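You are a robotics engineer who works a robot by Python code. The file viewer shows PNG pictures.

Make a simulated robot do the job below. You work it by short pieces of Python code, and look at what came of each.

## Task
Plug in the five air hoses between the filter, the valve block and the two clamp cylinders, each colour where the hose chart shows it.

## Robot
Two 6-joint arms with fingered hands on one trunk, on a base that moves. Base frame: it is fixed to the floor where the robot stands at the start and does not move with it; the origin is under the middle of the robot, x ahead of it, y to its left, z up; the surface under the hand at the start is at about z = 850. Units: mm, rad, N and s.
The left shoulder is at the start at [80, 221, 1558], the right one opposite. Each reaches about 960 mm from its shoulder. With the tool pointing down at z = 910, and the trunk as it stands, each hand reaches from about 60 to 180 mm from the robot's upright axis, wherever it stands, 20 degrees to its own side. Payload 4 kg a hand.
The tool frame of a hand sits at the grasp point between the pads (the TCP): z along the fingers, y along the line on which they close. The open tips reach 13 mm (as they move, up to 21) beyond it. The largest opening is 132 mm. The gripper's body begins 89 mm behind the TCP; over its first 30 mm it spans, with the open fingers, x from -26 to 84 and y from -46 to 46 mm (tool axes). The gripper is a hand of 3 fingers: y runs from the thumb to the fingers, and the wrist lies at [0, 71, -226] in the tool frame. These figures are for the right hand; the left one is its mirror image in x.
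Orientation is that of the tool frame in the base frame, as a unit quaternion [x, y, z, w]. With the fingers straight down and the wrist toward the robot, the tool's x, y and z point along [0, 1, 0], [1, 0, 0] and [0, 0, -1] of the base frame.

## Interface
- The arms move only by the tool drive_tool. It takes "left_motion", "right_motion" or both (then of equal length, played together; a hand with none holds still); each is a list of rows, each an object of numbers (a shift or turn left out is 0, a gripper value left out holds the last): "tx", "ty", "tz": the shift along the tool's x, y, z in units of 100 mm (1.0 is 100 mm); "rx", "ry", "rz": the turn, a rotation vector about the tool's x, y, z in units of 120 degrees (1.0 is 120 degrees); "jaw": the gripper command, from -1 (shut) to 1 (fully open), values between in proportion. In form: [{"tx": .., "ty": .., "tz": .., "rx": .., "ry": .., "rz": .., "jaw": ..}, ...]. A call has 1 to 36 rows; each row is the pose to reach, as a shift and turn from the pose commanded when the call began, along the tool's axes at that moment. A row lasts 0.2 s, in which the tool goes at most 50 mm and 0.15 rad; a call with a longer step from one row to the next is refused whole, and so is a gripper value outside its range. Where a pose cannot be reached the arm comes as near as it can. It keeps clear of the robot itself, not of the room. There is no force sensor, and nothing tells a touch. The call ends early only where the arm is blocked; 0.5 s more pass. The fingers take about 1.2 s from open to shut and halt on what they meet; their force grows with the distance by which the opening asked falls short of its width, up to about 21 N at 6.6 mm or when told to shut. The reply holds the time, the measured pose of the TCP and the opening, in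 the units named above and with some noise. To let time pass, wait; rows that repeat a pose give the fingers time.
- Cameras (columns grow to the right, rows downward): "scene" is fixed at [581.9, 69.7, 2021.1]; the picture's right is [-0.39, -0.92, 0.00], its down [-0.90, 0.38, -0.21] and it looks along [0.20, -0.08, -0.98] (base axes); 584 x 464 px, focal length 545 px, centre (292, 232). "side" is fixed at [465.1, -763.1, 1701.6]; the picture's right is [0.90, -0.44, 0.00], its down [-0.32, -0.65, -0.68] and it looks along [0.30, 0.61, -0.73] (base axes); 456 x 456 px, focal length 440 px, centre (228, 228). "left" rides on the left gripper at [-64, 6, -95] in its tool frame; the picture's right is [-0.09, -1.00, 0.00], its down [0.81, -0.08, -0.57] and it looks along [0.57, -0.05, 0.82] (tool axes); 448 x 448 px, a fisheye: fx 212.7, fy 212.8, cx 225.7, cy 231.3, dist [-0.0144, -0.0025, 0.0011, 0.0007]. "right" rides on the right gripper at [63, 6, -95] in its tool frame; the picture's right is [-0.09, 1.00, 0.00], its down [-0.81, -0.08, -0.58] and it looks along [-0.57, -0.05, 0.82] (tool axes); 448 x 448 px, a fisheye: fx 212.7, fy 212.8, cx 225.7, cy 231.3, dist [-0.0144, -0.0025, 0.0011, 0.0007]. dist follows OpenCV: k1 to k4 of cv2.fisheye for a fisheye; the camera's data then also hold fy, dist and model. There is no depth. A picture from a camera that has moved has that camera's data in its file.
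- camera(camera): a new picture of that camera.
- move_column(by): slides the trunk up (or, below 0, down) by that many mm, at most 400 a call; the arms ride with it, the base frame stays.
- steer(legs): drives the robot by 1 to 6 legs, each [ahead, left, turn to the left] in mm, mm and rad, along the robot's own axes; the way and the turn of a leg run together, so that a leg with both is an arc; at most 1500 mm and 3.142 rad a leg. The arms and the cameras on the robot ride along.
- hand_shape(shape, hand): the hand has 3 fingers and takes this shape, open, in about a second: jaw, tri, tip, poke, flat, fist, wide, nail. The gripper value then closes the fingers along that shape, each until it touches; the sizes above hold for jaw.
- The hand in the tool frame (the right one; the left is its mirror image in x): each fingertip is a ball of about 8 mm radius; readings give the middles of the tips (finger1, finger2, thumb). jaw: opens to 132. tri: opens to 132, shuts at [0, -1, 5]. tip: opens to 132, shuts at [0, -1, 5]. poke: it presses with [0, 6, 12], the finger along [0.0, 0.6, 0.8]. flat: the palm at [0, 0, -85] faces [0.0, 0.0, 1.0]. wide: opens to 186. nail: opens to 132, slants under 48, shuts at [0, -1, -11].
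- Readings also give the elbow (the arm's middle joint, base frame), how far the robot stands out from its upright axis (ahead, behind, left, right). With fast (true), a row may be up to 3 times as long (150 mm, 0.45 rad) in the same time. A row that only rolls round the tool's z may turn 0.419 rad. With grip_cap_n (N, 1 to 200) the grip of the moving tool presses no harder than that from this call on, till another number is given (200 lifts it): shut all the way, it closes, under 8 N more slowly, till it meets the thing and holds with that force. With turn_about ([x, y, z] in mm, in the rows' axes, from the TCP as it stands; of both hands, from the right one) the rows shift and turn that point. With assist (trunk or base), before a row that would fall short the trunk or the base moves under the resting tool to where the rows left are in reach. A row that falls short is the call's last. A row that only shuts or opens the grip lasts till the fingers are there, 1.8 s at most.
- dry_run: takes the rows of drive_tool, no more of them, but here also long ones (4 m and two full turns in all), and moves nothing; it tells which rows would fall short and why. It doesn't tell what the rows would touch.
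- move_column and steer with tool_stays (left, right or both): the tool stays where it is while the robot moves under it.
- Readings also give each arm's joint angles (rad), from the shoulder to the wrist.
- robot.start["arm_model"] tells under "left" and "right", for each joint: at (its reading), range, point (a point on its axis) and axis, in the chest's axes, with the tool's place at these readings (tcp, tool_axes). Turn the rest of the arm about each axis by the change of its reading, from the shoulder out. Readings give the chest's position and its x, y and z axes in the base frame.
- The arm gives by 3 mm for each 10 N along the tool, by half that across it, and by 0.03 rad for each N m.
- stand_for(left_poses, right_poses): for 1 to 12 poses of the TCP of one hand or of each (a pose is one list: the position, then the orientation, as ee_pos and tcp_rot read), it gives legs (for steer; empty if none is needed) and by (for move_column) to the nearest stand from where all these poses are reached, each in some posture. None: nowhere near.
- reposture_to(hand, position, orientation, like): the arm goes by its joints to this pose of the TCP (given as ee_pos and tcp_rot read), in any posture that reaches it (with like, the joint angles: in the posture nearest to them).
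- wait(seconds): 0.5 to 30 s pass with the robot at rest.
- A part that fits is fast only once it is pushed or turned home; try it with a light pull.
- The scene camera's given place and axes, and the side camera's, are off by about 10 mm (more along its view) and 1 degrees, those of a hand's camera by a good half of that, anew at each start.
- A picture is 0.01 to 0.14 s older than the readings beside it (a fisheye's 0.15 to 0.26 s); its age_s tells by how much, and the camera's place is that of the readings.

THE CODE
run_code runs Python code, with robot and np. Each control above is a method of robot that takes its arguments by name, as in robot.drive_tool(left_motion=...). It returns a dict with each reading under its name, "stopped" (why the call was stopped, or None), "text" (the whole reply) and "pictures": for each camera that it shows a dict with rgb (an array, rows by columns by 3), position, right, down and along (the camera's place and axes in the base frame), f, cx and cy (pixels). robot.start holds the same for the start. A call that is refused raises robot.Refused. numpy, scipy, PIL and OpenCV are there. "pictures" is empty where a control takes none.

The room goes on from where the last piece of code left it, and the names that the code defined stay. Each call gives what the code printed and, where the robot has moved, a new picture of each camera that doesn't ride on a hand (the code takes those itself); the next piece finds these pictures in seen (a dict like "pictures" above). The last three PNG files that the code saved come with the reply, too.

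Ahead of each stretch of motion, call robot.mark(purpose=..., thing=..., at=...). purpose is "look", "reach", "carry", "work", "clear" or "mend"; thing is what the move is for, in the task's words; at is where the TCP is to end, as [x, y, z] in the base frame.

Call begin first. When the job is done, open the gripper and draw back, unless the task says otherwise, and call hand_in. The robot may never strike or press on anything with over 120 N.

Request:
begin()

```text
The code runs in /workdir/runs/start0.
time: 0.0
left_ee_pos: [728.3, 220.2, 1027.6]
left_tcp_rot: [0.684, 0.686, 0.175, 0.175]
left_finger_gap: 131.7
left_shape: jaw
left_fingertips: [[-12.3, 74.2, 4.9], [11.9, 73.9, 5.4], [-0.2, -75.5, 4.0]]
left_joint angles: [0.0, 0.639, 0.0, 0.991, 0.0, -1.826, 0.002]
left_elbow: [332.7, 221.6, 1281.1]
right_ee_pos: [637.2, -241.2, 985.3]
right_tcp_rot: [0.707, 0.707, 0.0, 0.0]
right_finger_gap: 131.7
right_shape: jaw
right_fingertips: [[12.6, 74.3, 5.5], [-12.0, 74.8, 4.9], [-0.1, -75.1, 3.5]]
right_joint angles: [0.031, 0.826, 0.0, 0.504, -0.023, -2.026, -0.035]
right_elbow: [382.0, -229.2, 1331.3]
trunk travel left (down, up): [-811.0, 29.0]
robot x, y, heading: [3.2, 1.7, -0.002]
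stands out: [807.0, 290.0, 292.0, 295.0]
chest position: [6.2, -0.6, 1557.5]
chest axes: [[1.0, 0.0, -0.0038], [0.0, 1.0, 0.0001], [0.0038, -0.0001, 1.0]]
at 0 s; pictures: scene, side
```

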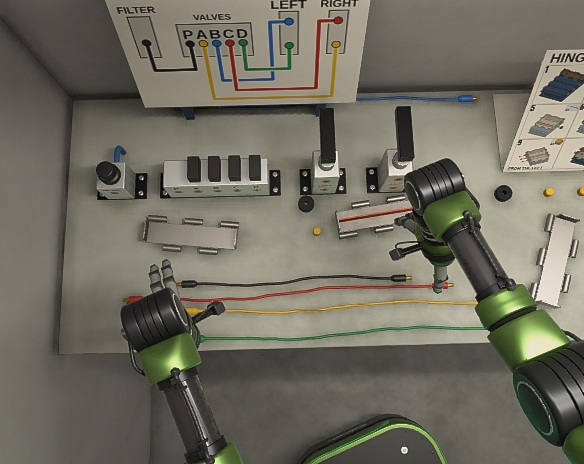

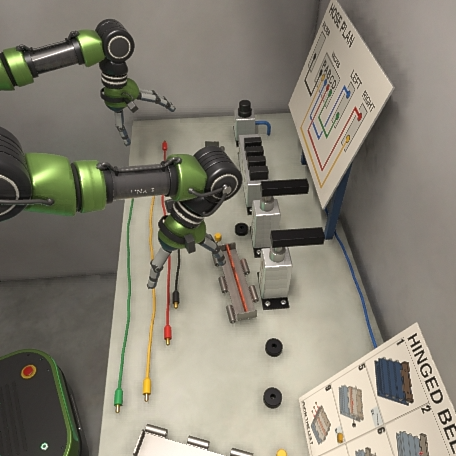

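```python
import cv2, json
from PIL import Image
print(robot.start.keys())
for k,v in robot.start.items():
    if k not in ('pictures',): print(k, v)
P={}
for c in ['scene','side','left','right']:
    r=robot.camera(camera=c)
    P[c]=r['pictures'][c]
    print(c,{k:v for k,v in P[c].items() if k!='rgb'})
def save(p,name,s=2,crop=None):
    im=p['rgb'] if isinstance(p,dict) else p
    if crop: im=im[crop[1]:crop[3],crop[0]:crop[2]]
    im=cv2.resize(im,None,fx=s,fy=s,interpolation=cv2.INTER_CUBIC)
    Image.fromarray(im).save(name)
save(P['scene'],'scene.png',3)
save(P['left'],'left.png',2)
save(P['right'],'right.png',2)
```

```text
dict_keys(['stopped', 'text', 'time', 'left_ee_pos', 'left_tcp_rot', 'left_finger_gap', 'left_shape', 'left_fingertips', 'left_joint angles', 'left_elbow', 'right_ee_pos', 'right_tcp_rot', 'right_finger_gap', 'right_shape', 'right_fingertips', 'right_joint angles', 'right_elbow', 'trunk travel left (down, up)', 'robot x, y, heading', 'stands out', 'chest position', 'chest axes', 'pictures', 'arm_model'])
stopped None
text time: 0.0
left_ee_pos: [728.3, 220.2, 1027.6]
left_tcp_rot: [0.684, 0.686, 0.175, 0.175]
left_finger_gap: 131.7
left_shape: jaw
left_fingertips: [[-12.3, 74.2, 4.9], [11.9, 73.9, 5.4], [-0.2, -75.5, 4.0]]
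left_joint angles: [0.0, 0.639, 0.0, 0.991, 0.0, -1.826, 0.002]
left_elbow: [332.7, 221.6, 1281.1]
right_ee_pos: [637.2, -241.2, 985.3]
right_tcp_rot: [0.707, 0.707, 0.0, 0.0]
right_finger_gap: 131.7
right_shape: jaw
right_fingertips: [[12.6, 74.3, 5.5], [-12.0, 74.8, 4.9], [-0.1, -75.1, 3.5]]
right_joint angles: [0.031, 0.826, 0.0, 0.504, -0.023, -2.026, -0.035]
right_elbow: [382.0, -229.2, 1331.3]
trunk travel left (down, up): [-811.0, 29.0]
robot x, y, heading: [3.2, 1.7, -0.002]
stands out: [807.0, 290.0, 292.0, 295.0]
chest position: [6.2, -0.6, 1557.5]
chest axes: [[1.0, 0.0, -0.0038], [0.0, 1.0, 0.0001], [0.0038, -0.0001, 1.0]]
time 0.0
left_ee_pos [728.3, 220.2, 1027.6]
left_tcp_rot [0.684, 0.686, 0.175, 0.175]
left_finger_gap 131.7
left_shape jaw
left_fingertips [[-12.3, 74.2, 4.9], [11.9, 73.9, 5.4], [-0.2, -75.5, 4.0]]
left_joint angles [0.0, 0.639, 0.0, 0.991, 0.0, -1.826, 0.002]
left_elbow [332.7, 221.6, 1281.1]
right_ee_pos [637.2, -241.2, 985.3]
right_tcp_rot [0.707, 0.707, 0.0, 0.0]
right_finger_gap 131.7
right_shape jaw
right_fingertips [[12.6, 74.3, 5.5], [-12.0, 74.8, 4.9], [-0.1, -75.1, 3.5]]
right_joint angles [0.031, 0.826, 0.0, 0.504, -0.023, -2.026, -0.035]
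right_elbow [382.0, -229.2, 1331.3]
trunk travel left (down, up) [-811.0, 29.0]
robot x, y, heading [3.2, 1.7, -0.002]
stands out [807.0, 290.0, 292.0, 295.0]
chest position [6.2, -0.6, 1557.5]
chest axes [[1.0, 0.0, -0.0038], [0.0, 1.0, 0.0001], [0.0038, -0.0001, 1.0]]
arm_model {'left': {'at': [0.00017, 0.63914, 0.0, 0.99065, 0.00017, -1.82509, 0.00105], 'range': [[-1.8675, 1.8675], [-1.15192, 2.16421], [0.0, 0.0], [0.03491, 2.56563], [-2.86234, 2.86234], [-2.00713, 2.00713], [-3.00197, 3.00197]], 'point': [[73.7, 220.9, 104.0], [74.1, 220.9, 0.4], [141.6, 220.9, -89.6], [329.3, 220.9, -277.0], [440.9, 220.9, -308.0], [673.0, 221.0, -293.4], [659.7, 220.9, -362.1]], 'axis': [[-0.0038, 0.0001, 1.0], [0.0001, -1.0, 0.0001], [0.0, 0.0, 0.0], [0.0001, -1.0, 0.0001], [-0.998, -0.0001, -0.0627], [0.0001, -1.0, 0.0002], [0.1904, 0.0003, 0.9817]], 'slides': [False, False, False, False, False, False, False], 'tcp': [720.6, 221.0, -525.0], 'tool_axes': [[-0.0011, 1.0, 0.0], [0.8744, 0.001, 0.4852], [0.4852, 0.0005, -0.8744]]}, 'right': {'at': [0.03159, 0.82589, 0.0, 0.5044, -0.02251, -2.0258, -0.03421], 'range': [[-1.8675, 1.8675], [-1.15192, 2.16421], [0.0, 0.0], [0.03491, 2.56563], [-2.86234, 2.86234], [-2.00713, 2.00713], [-3.00197, 3.00197]], 'point': [[73.7, -220.7, 104.0], [74.1, -220.7, 0.4], [157.1, -223.4, -75.5], [376.2, -230.3, -224.7], [473.6, -233.4, -287.3], [699.6, -240.5, -341.9], [654.9, -240.5, -395.7]], 'axis': [[0.0038, -0.0001, -1.0], [-0.0316, -0.9995, -0.0001], [0.0, 0.0, 0.0], [-0.0316, -0.9995, -0.0001], [0.9716, -0.0307, -0.2346], [-0.0264, -0.9994, 0.0218], [-0.6381, 0.0, -0.7699]], 'slides': [False, False, False, False, False, False, False], 'tcp': [630.3, -240.5, -567.9], 'tool_axes': [[0.0001, 1.0, 0.0], [1.0, -0.0001, 0.0061], [0.0061, 0.0, -1.0]]}}
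scene {'position': array([ 581.9,   69.7, 2021.1]), 'right': array([-0.3939, -0.9192,  0.    ]), 'down': array([-0.8978,  0.3847, -0.2145]), 'along': array([ 0.1972, -0.0845, -0.9767]), 'f': 544.6, 'cx': 292.0, 'cy': 232.0, 'age_s': 0.099}
side {'position': array([ 465.1, -763.1, 1701.6]), 'right': array([ 0.896, -0.444,  0.   ]), 'down': array([-0.3241, -0.6541, -0.6834]), 'along': array([ 0.3034,  0.6124, -0.73  ]), 'f': 439.7, 'cx': 228.0, 'cy': 228.0, 'age_s': 0.058}
left {'position': array([ 689.1,  156.7, 1112.4]), 'right': array([-0.8731, -0.0918, -0.4788]), 'down': array([-0.3421,  0.8151,  0.4676]), 'along': array([ 0.3473,  0.572 , -0.7431]), 'f': 212.7, 'cx': 225.7, 'cy': 231.3, 'fy': 212.8, 'dist': array([-0.0144, -0.0025,  0.0011,  0.0007]), 'model': 'fisheye', 'age_s': 0.195}
right {'position': array([ 645.1, -176.6, 1079.4]), 'right': array([ 9.956e-01, -9.340e-02,  1.000e-04]), 'down': array([-0.0764, -0.8142,  0.5755]), 'along': array([-0.0537, -0.573 , -0.8178]), 'f': 212.7, 'cx': 225.7, 'cy': 231.3, 'fy': 212.8, 'dist': array([-0.0144, -0.0025,  0.0011,  0.0007]), 'model': 'fisheye', 'age_s': 0.206}
at 0 s; pictures: scene.png, left.png, right.png
```

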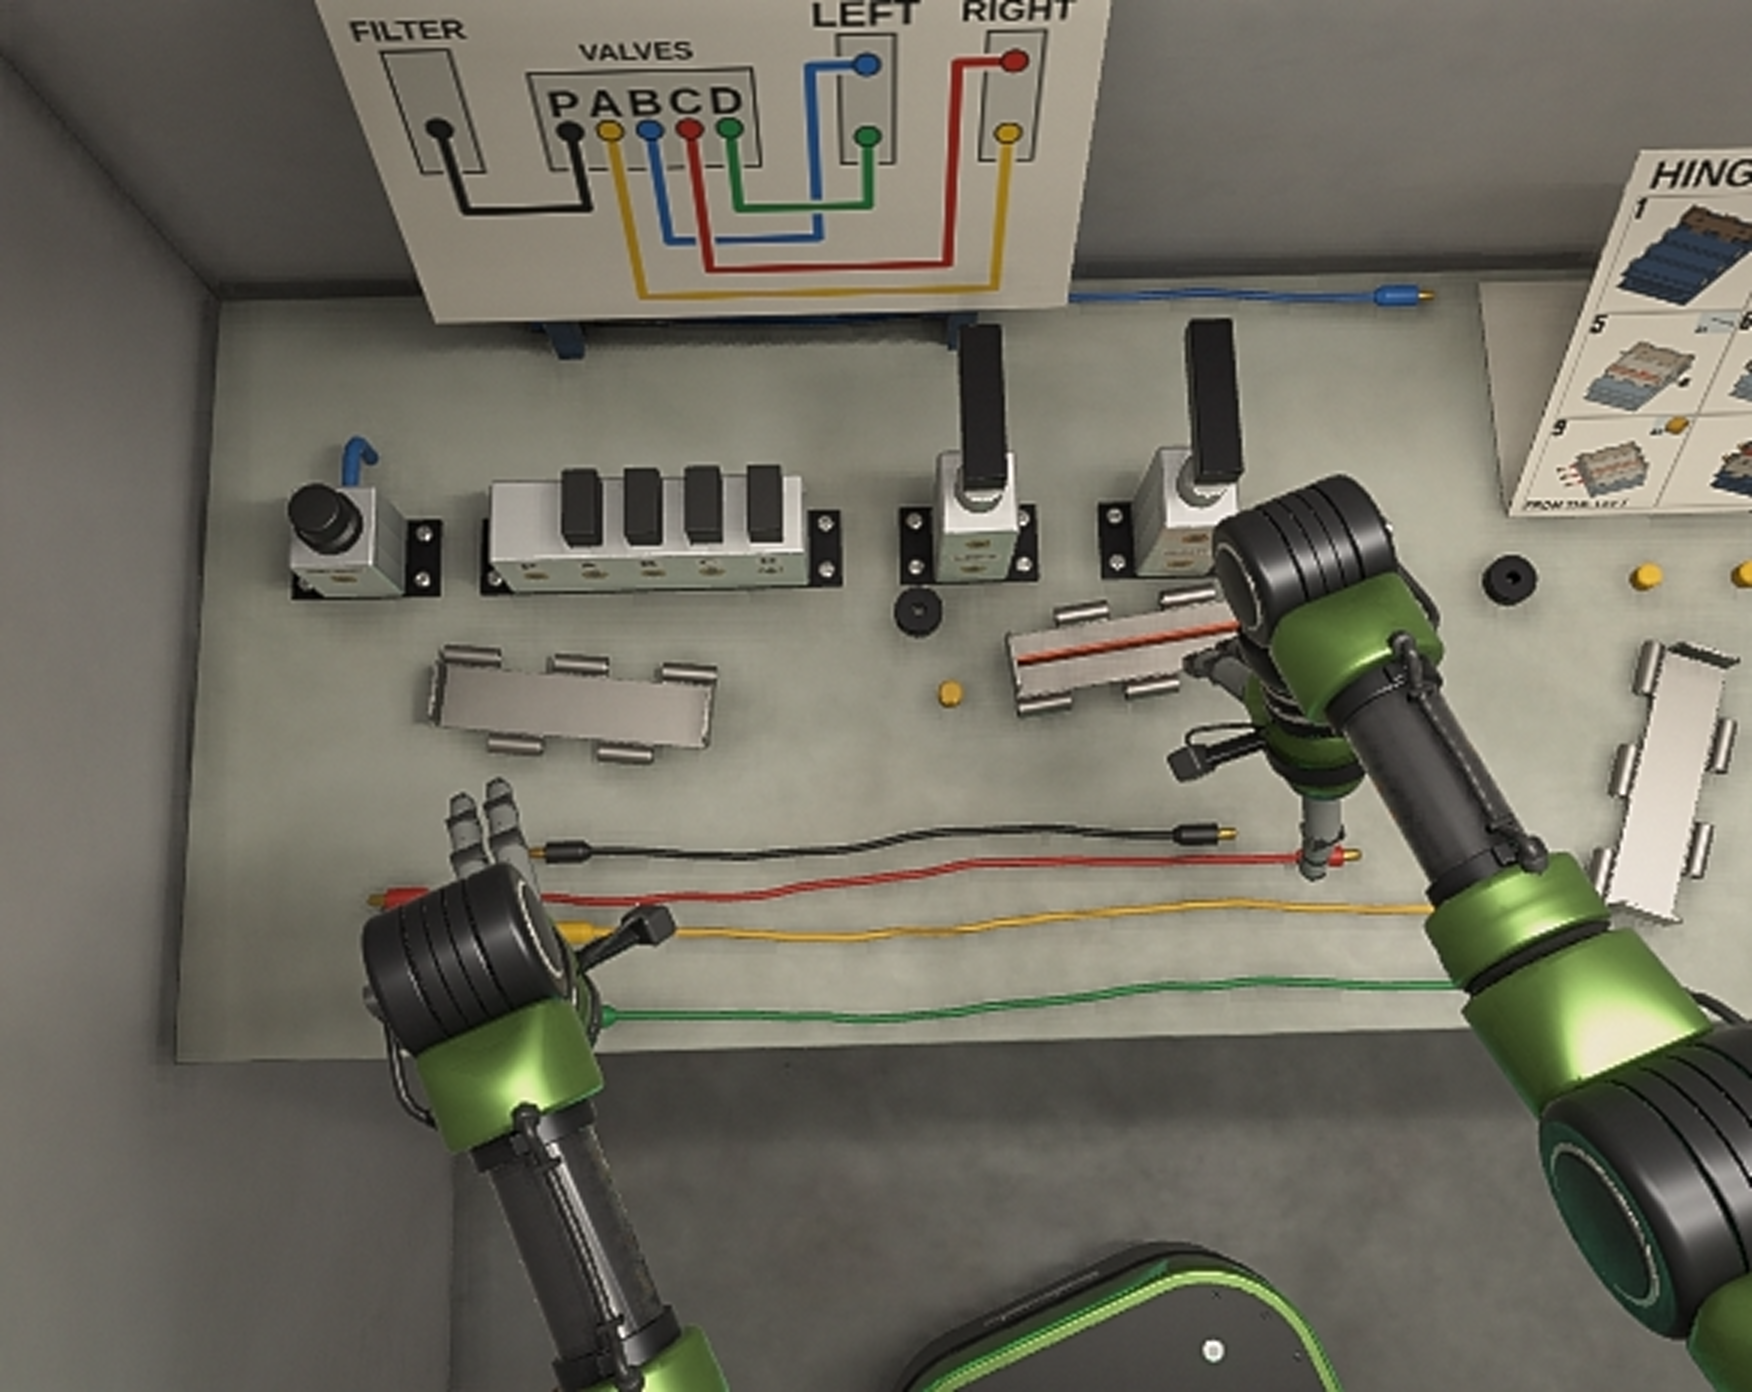

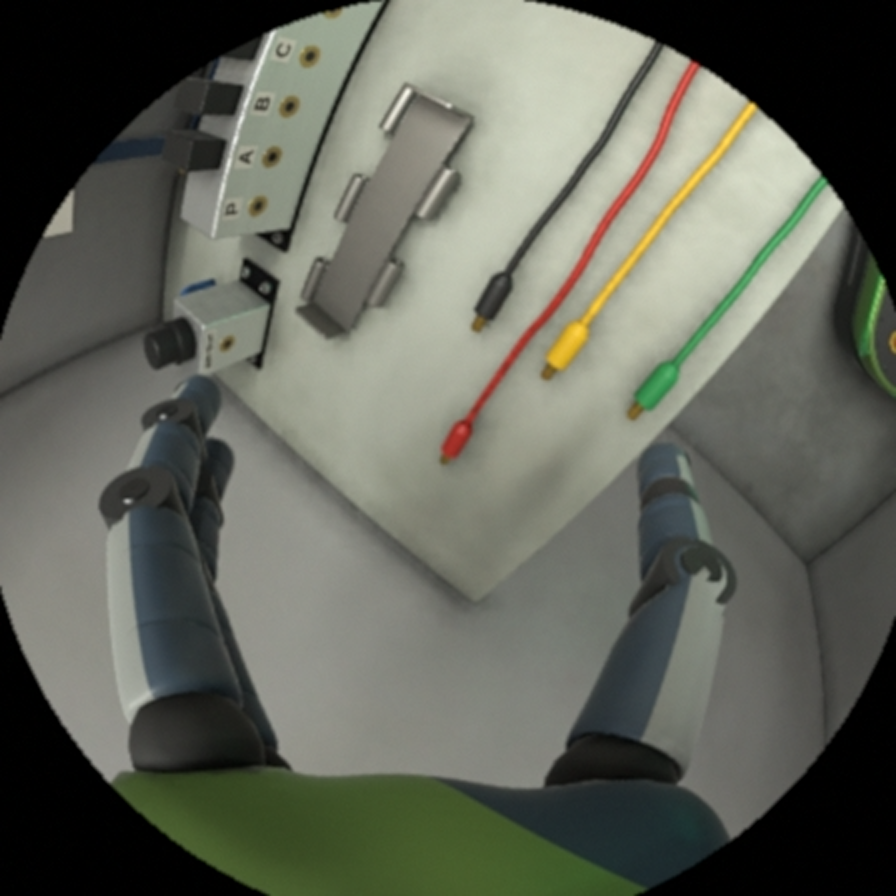

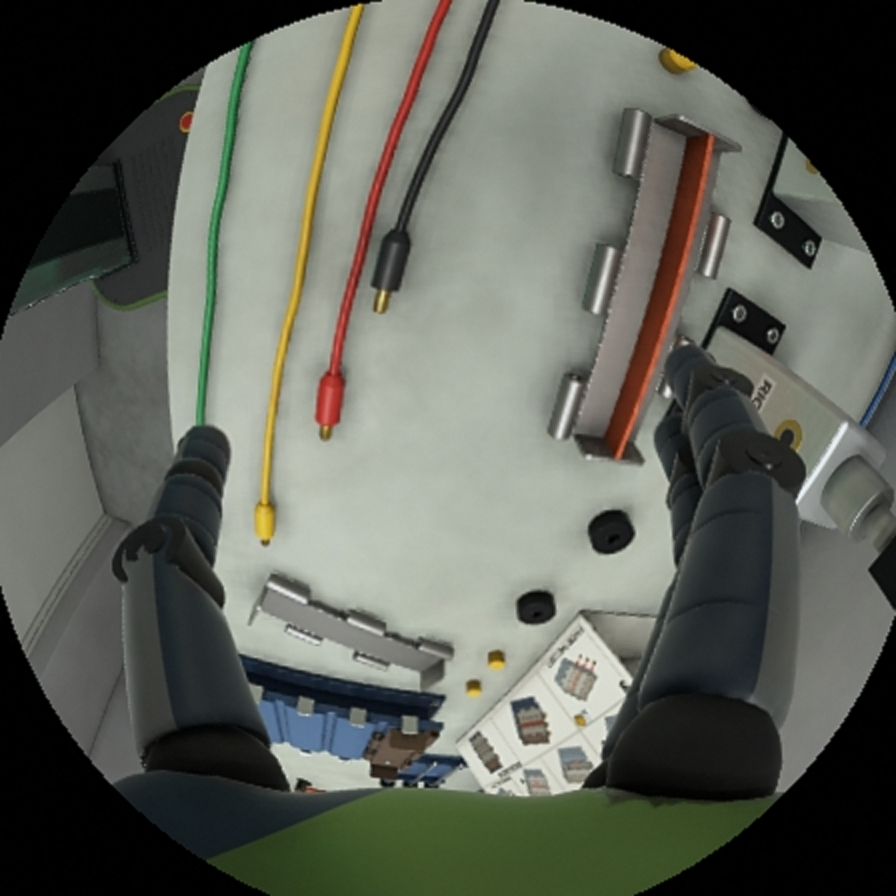

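```python
save(P['side'],'side.png',3)
save(P['scene'],'a.png',6,(80,80,330,230))
save(P['scene'],'b.png',6,(280,80,530,260))
```

```text
at 0 s; pictures: side.png, a.png, b.png
```

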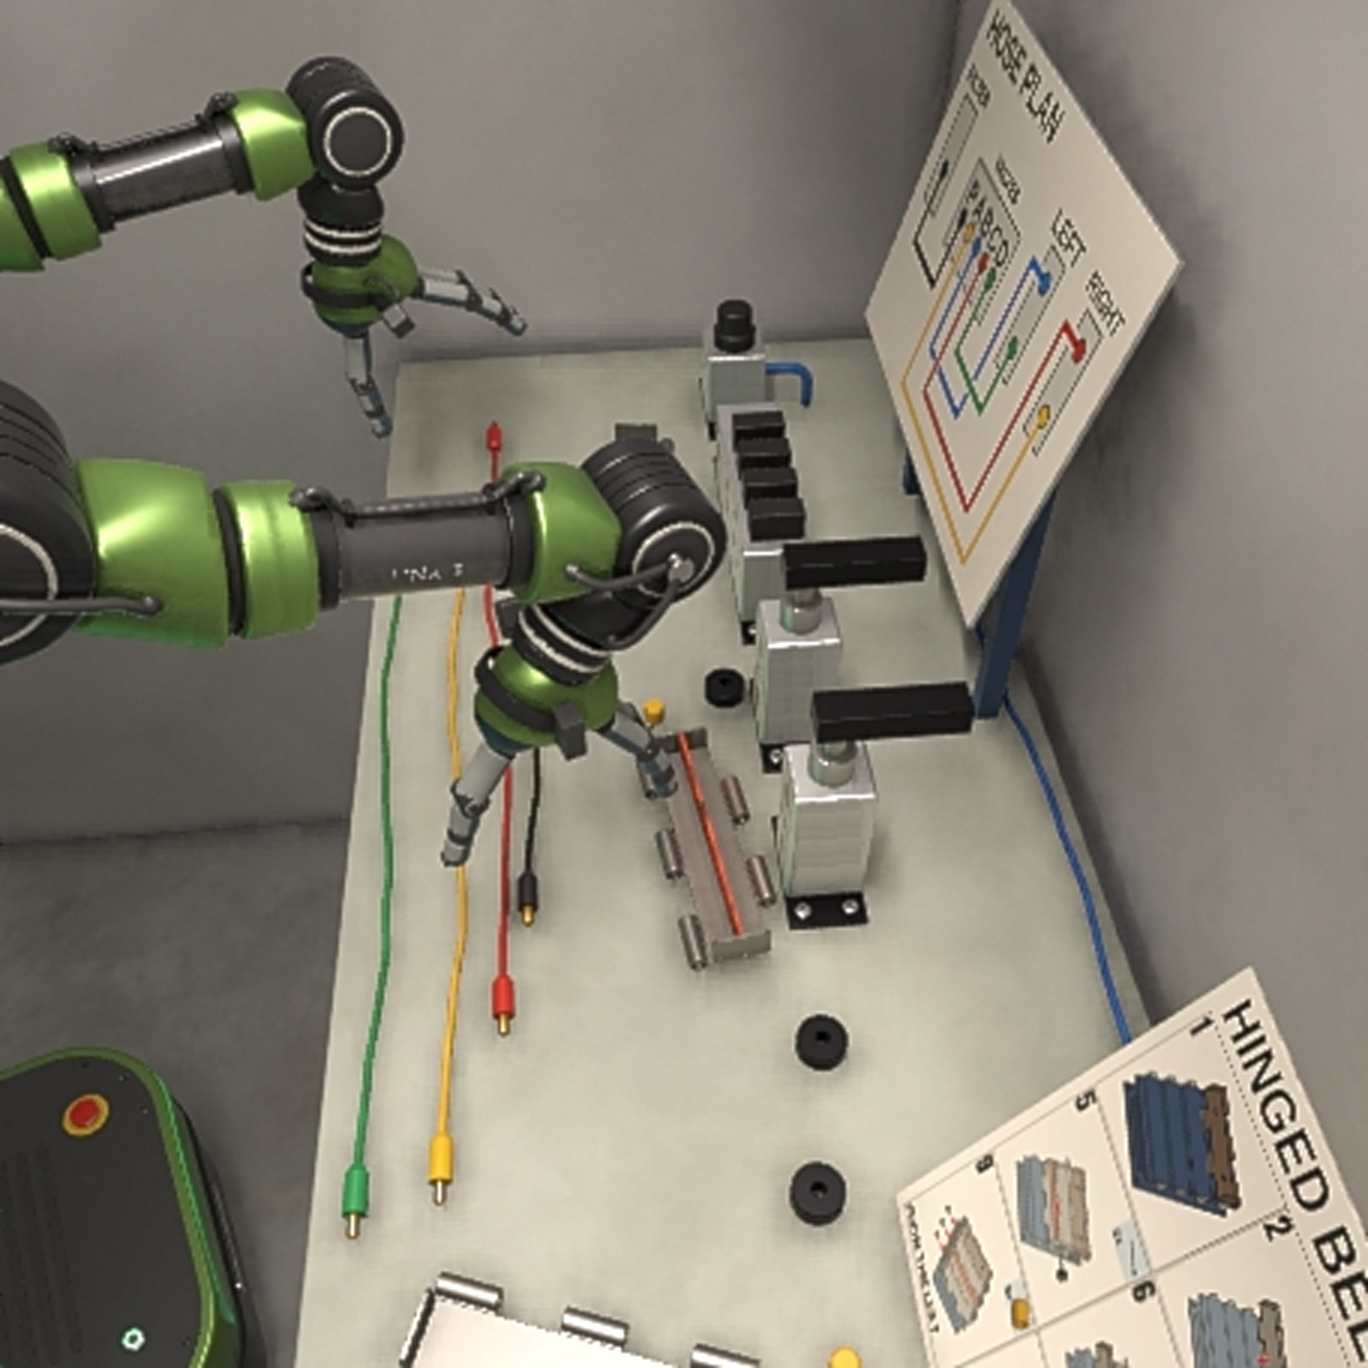

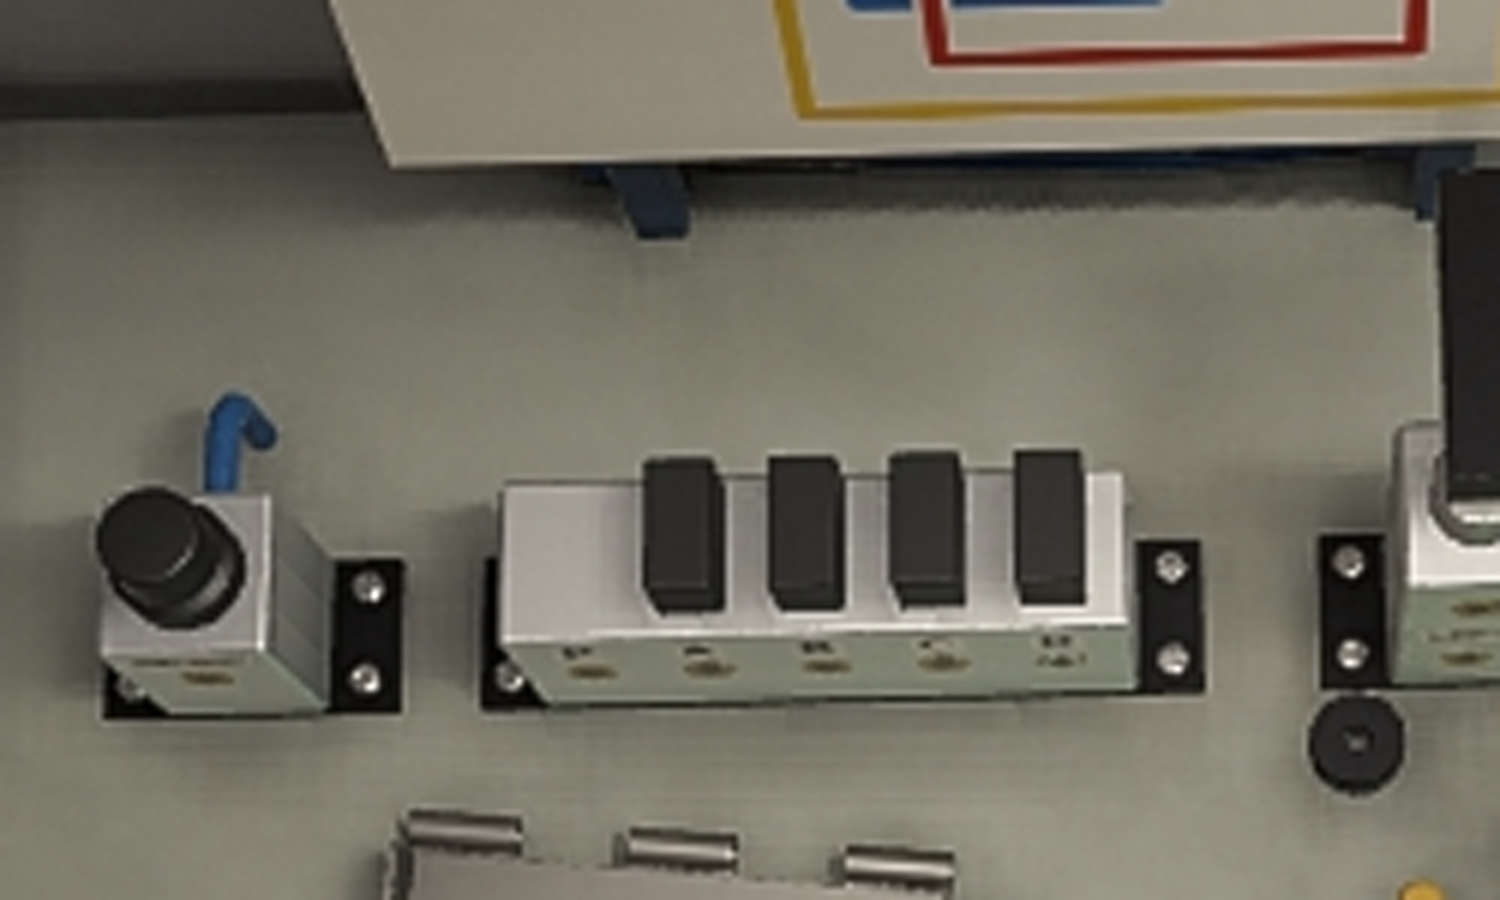

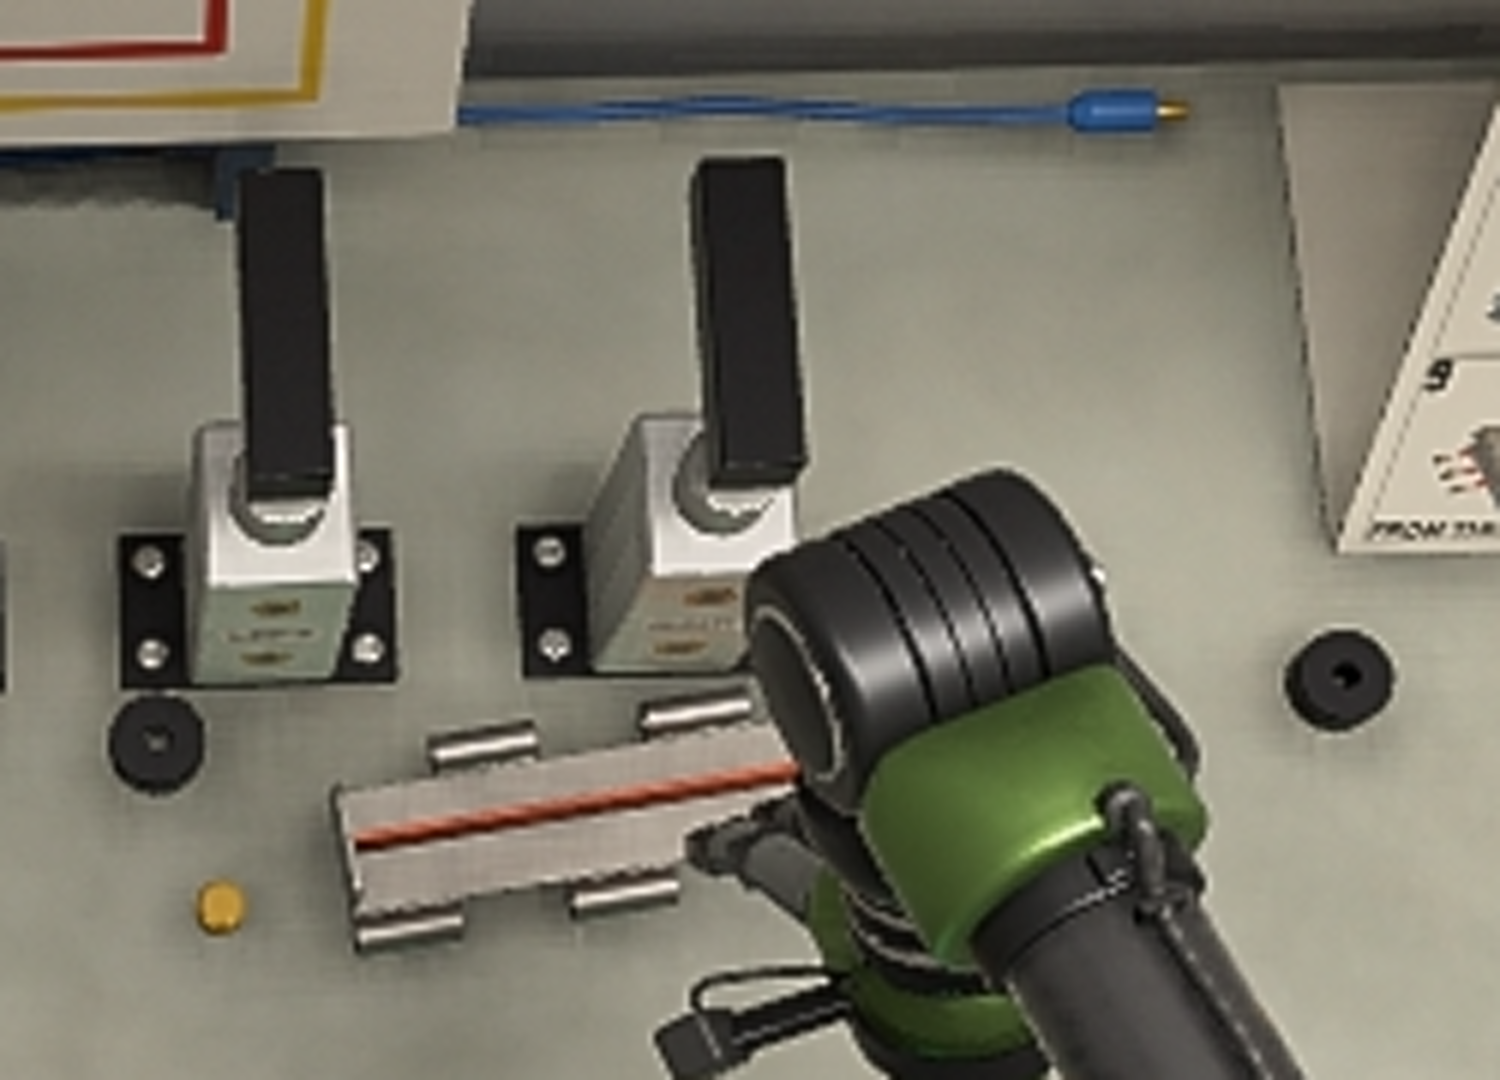

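```python
from scipy.spatial.transform import Rotation as Rot
from scipy.optimize import least_squares
np.set_printoptions(precision=1,suppress=True,linewidth=150)
def camR(p): 
    M=np.array([p['right'],p['down'],p['along']],float).T
    U,S,Vt=np.linalg.svd(M); return U@Vt
def proj(p,X):
    X=np.atleast_2d(np.array(X,float))
    c=(X-p['position'])@camR(p)
    if p.get('model')=='fisheye':
        r=np.hypot(c[:,0],c[:,1])+1e-12; th=np.arctan2(r,c[:,2]); k=p['dist']
        td=th*(1+k[0]*th**2+k[1]*th**4+k[2]*th**6+k[3]*th**8)
        o=np.c_[p['f']*td*c[:,0]/r+p['cx'],p['fy']*td*c[:,1]/r+p['cy']]
    else:
        o=np.c_[p['f']*c[:,0]/c[:,2]+p['cx'],p['f']*c[:,1]/c[:,2]+p['cy']]
    return o if len(o)>1 else o[0]
def ray(p,uv):
    if p.get('model')=='fisheye':
        x=(uv[0]-p['cx'])/p['f']; y=(uv[1]-p['cy'])/p['fy']; td=np.hypot(x,y)+1e-12; th=td;k=p['dist']
        for _ in range(20): th=td/(1+k[0]*th**2+k[1]*th**4+k[2]*th**6+k[3]*th**8)
        d=np.array([np.sin(th)*x/td,np.sin(th)*y/td,np.cos(th)])
    else:
        d=np.array([(uv[0]-p['cx'])/p['f'],(uv[1]-p['cy'])/p['f'],1]); d/=np.linalg.norm(d)
    return camR(p)@d
def onz(p,uv,z):
    d=ray(p,uv); return p['position']+d*(z-p['position'][2])/d[2]
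def tri(obs):
    A=np.zeros((3,3));b=np.zeros(3)
    for p,uv in obs:
        d=ray(p,uv);M=np.eye(3)-np.outer(d,d);A+=M;b+=M@p['position']
    X=np.linalg.solve(A,b)
    return X,[np.round(proj(p,X)-uv,1) for p,uv in obs]
def px(x,y,s,o=(0,0)): return np.array([(x+.5)/s-.5+o[0],(y+.5)/s-.5+o[1]])
S,D,L,Rr=P['scene'],P['side'],P['left'],P['right']
for n,uv in dict(FL=(178,1061),BL=(220,300),Fr=(1460,1028),Br=(1600,270)).items(): print(n,onz(S,px(*uv,3),850))
pts={
'blackR_tip':[(S,px(1236,833,3)),(D,px(528,924,3)),(Rr,px(381,311,2))],
'redR_tip':[(S,px(1361,855,3)),(D,px(504,1033,3)),(Rr,px(325,439,2))],
'yelR_tip':[(D,px(439,1203,3)),(Rr,px(265,545,2))],
'blackL_tip':[(S,px(530,854,3)),(L,px(476,330,2))],
'redL_tip':[(S,px(370,901,3)),(L,px(444,463,2)),(D,px(494,423,3))],
'P':[(S,px(592,671,6,(80,80))),(L,px(258,206,2))],
'A':[(S,px(709,668,6,(80,80))),(L,px(272,157,2))],
'B':[(S,px(826,665,6,(80,80))),(L,px(289,106,2))],
'C':[(S,px(943,662,6,(80,80))),(L,px(310,56,2))],
'F':[(S,px(207,678,6,(80,80))),(L,px(227,344,2))],
'RU':[(S,px(710,597,6,(280,80))),(Rr,px(788,436,2))],
'cap':[(S,px(950,690,3)),(D,px(654,708,3))],
'wheel1':[(S,px(918,610,3)),(D,px(724,683,3))],
'wheel2':[(S,px(1513,578,3)),(D,px(822,1036,3)),(Rr,px(613,537,2))],
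}
for n,o in pts.items(): print(n,*tri(o))
```

```text
FL [771.3 520.6 850. ]
BL [1308.6  312.4  850. ]
Fr [ 438.1 -314.3  850. ]
Br [ 909.5 -683.1  850. ]
blackR_tip [ 609.4 -226.8  865.7] [array([3.3, 6. ]), array([ 3.6, -1.9]), array([ 5.2, -1.7])]
redR_tip [ 561.1 -301.2  865.2] [array([3.1, 5.7]), array([ 3.6, -2.4]), array([ 4.2, -0.7])]
yelR_tip [ 473.5 -394.8  861.5] [array([0.5, 0.1]), array([-0.6, -0.1])]
blackL_tip [812.5 246.6 834.4] [array([-0.4,  0.6]), array([-0.4, -0.9])]
redL_tip [807.5 351.7 875.1] [array([2.7, 4.5]), array([-1. ,  4.9]), array([4.1, 0.3])]
P [989.2 159.9 890.4] [array([ 1.2, -0.3]), array([-0.2,  1.5])]
A [973.  120.1 890.5] [array([ 1.5, -0.2]), array([-0.6,  1.9])]
B [956.1  80.3 891.9] [array([2. , 0.1]), array([-1.2,  2.4])]
C [939.5  41.1 892.1] [array([2.2, 0.5]), array([-1.9,  2.5])]
F [1038.7  287.9  898.6] [array([ 0.5, -0.4]), array([0.2, 0.7])]
RU [ 818.5 -278.8  926.1] [array([ 2. , -0.1]), array([ 1.5, -3.5])]
cap [787. -78. 870.] [array([1.1, 5.1]), array([ 4.2, -1.5])]
wheel1 [851.6 -80.3 872.4] [array([0.8, 4.5]), array([ 3.6, -1.3])]
wheel2 [ 729.5 -431.   895.1] [array([-25. ,   0.8]), array([-0.6,  8.2]), array([-7.8, 27. ])]
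at 0 s; pictures: none, as the robot has not moved
```

```python
def pose(r,h):
    T=np.eye(4);T[:3,:3]=Rot.from_quat(r[h+'_tcp_rot']).as_matrix();T[:3,3]=r[h+'_ee_pos'];return T
def tips(r,h):
    T=pose(r,h);return np.array(r[h+'_fingertips'])@T[:3,:3].T+T[:3,3]
r0=robot.camera(camera='left')
print(r0.keys())
print(r0['text'])
def avgpic(c,n=4):
    ps=[robot.camera(camera=c) for _ in range(n)]
    p=dict(ps[-1]['pictures'][c]);p['rgb']=np.mean([q['pictures'][c]['rgb'] for q in ps],0).round().astype(np.uint8)
    for k in ['position','right','down','along']:
        v=np.array([q['pictures'][c][k] for q in ps]);p[k]=v.mean(0); 
        print(c,k,v.std(0)*(1 if k=='position' else 1000))
    return p
L=avgpic('left');Rr=avgpic('right');S=avgpic('scene');D=avgpic('side')
def over(p,X,s=2,crop=None,rad=None,col=(255,0,255)):
    im=p['rgb'];o=(0,0)
    if crop: im=im[crop[1]:crop[3],crop[0]:crop[2]];o=crop[:2]
    im=cv2.resize(im,None,fx=s,fy=s,interpolation=cv2.INTER_CUBIC)
    for x in np.atleast_2d(X):
        uv=(proj(p,x)-o+.5)*s-.5
        if not np.all(np.abs(uv)<1e4): continue
        c=tuple(int(round(v*16)) for v in uv)
        cv2.circle(im,c,24,col,-1,cv2.LINE_AA,4)
        if rad: cv2.circle(im,c,int(16*s*p['f']*rad/np.linalg.norm(x-p['position'])),col,1,cv2.LINE_AA,4)
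    return im
def put(im,name): Image.fromarray(im).save(name)
st=robot.start
a=over(L,tips(st,'left'),4,(50,160,390,280),8);b=over(Rr,tips(st,'right'),4,(50,160,390,280),8)
put(np.vstack([a,b]),'a.png')
al=np.vstack([tips(st,'left'),tips(st,'right')])
put(np.hstack([over(S,al,6,(130,230,230,350),8),over(S,al,6,(370,190,470,310),8)]),'b.png')
put(np.hstack([over(D,al,6,(100,60,200,180),8),over(D,al,6,(130,200,230,320),8)]),'c.png')
```

```text
dict_keys(['stopped', 'text', 'taken', 'pictures'])
taken
left position [0. 0. 0.]
left right [0. 0. 0.]
left down [0. 0. 0.]
left along [0. 0. 0.]
right position [0. 0. 0.]
right right [0. 0. 0.]
right down [0. 0. 0.]
right along [0. 0. 0.]
scene position [0. 0. 0.]
scene right [0. 0. 0.]
scene down [0. 0. 0.]
scene along [0. 0. 0.]
side position [0. 0. 0.]
side right [0. 0. 0.]
side down [0. 0. 0.]
side along [0. 0. 0.]
at 0 s; pictures: a.png, b.png, c.png
```

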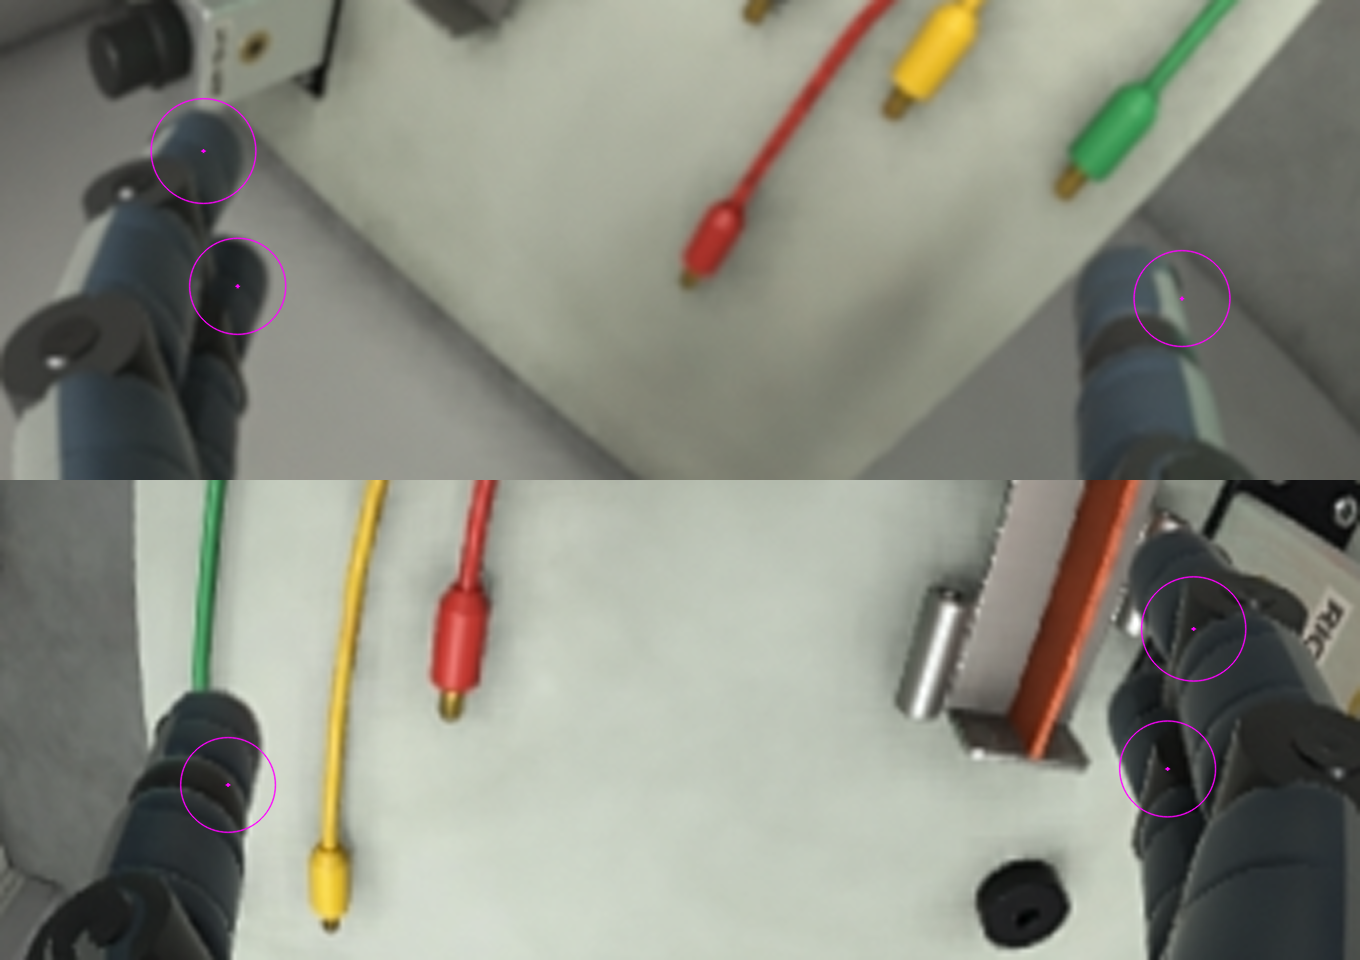

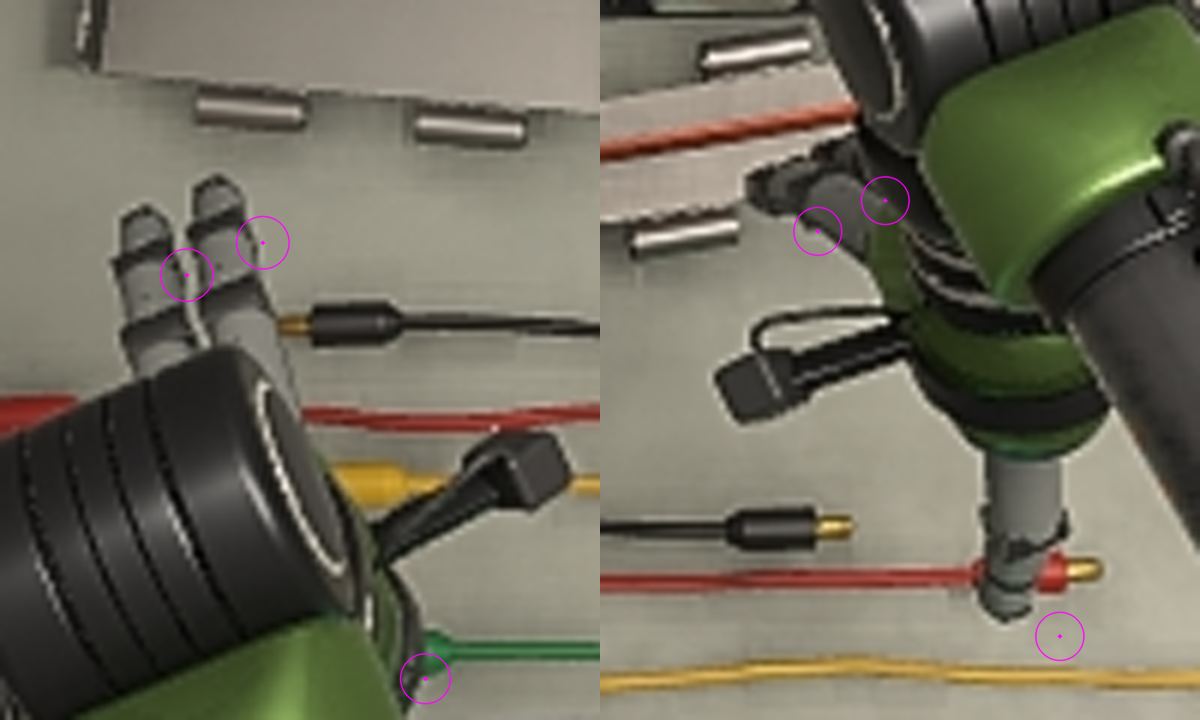

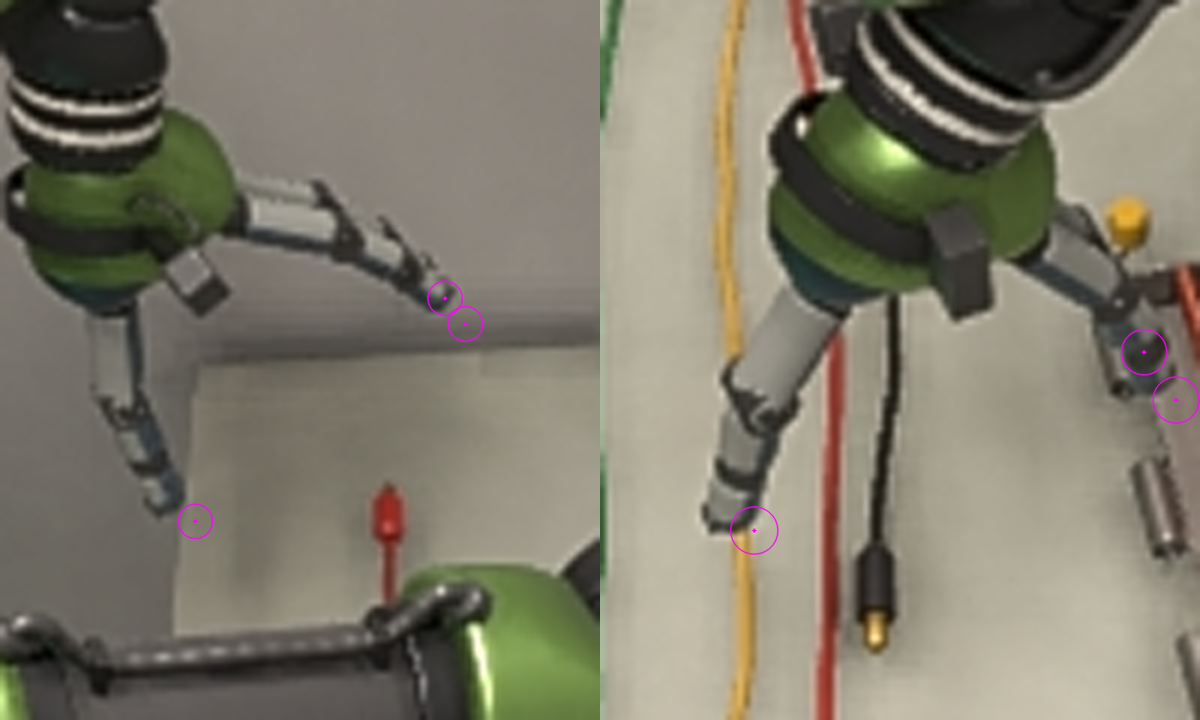

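```python
def grid(p,crop,s,step=10):
    im=p['rgb'][crop[1]:crop[3],crop[0]:crop[2]]
    im=cv2.resize(im,None,fx=s,fy=s,interpolation=cv2.INTER_CUBIC)
    return im
put(grid(L,(60,0,360,230),5),'a.png')
put(grid(Rr,(110,10,440,360),4),'b.png')
put(grid(D,(100,190,350,456),5),'c.png')
```

```text
at 0 s; pictures: a.png, b.png, c.png
```

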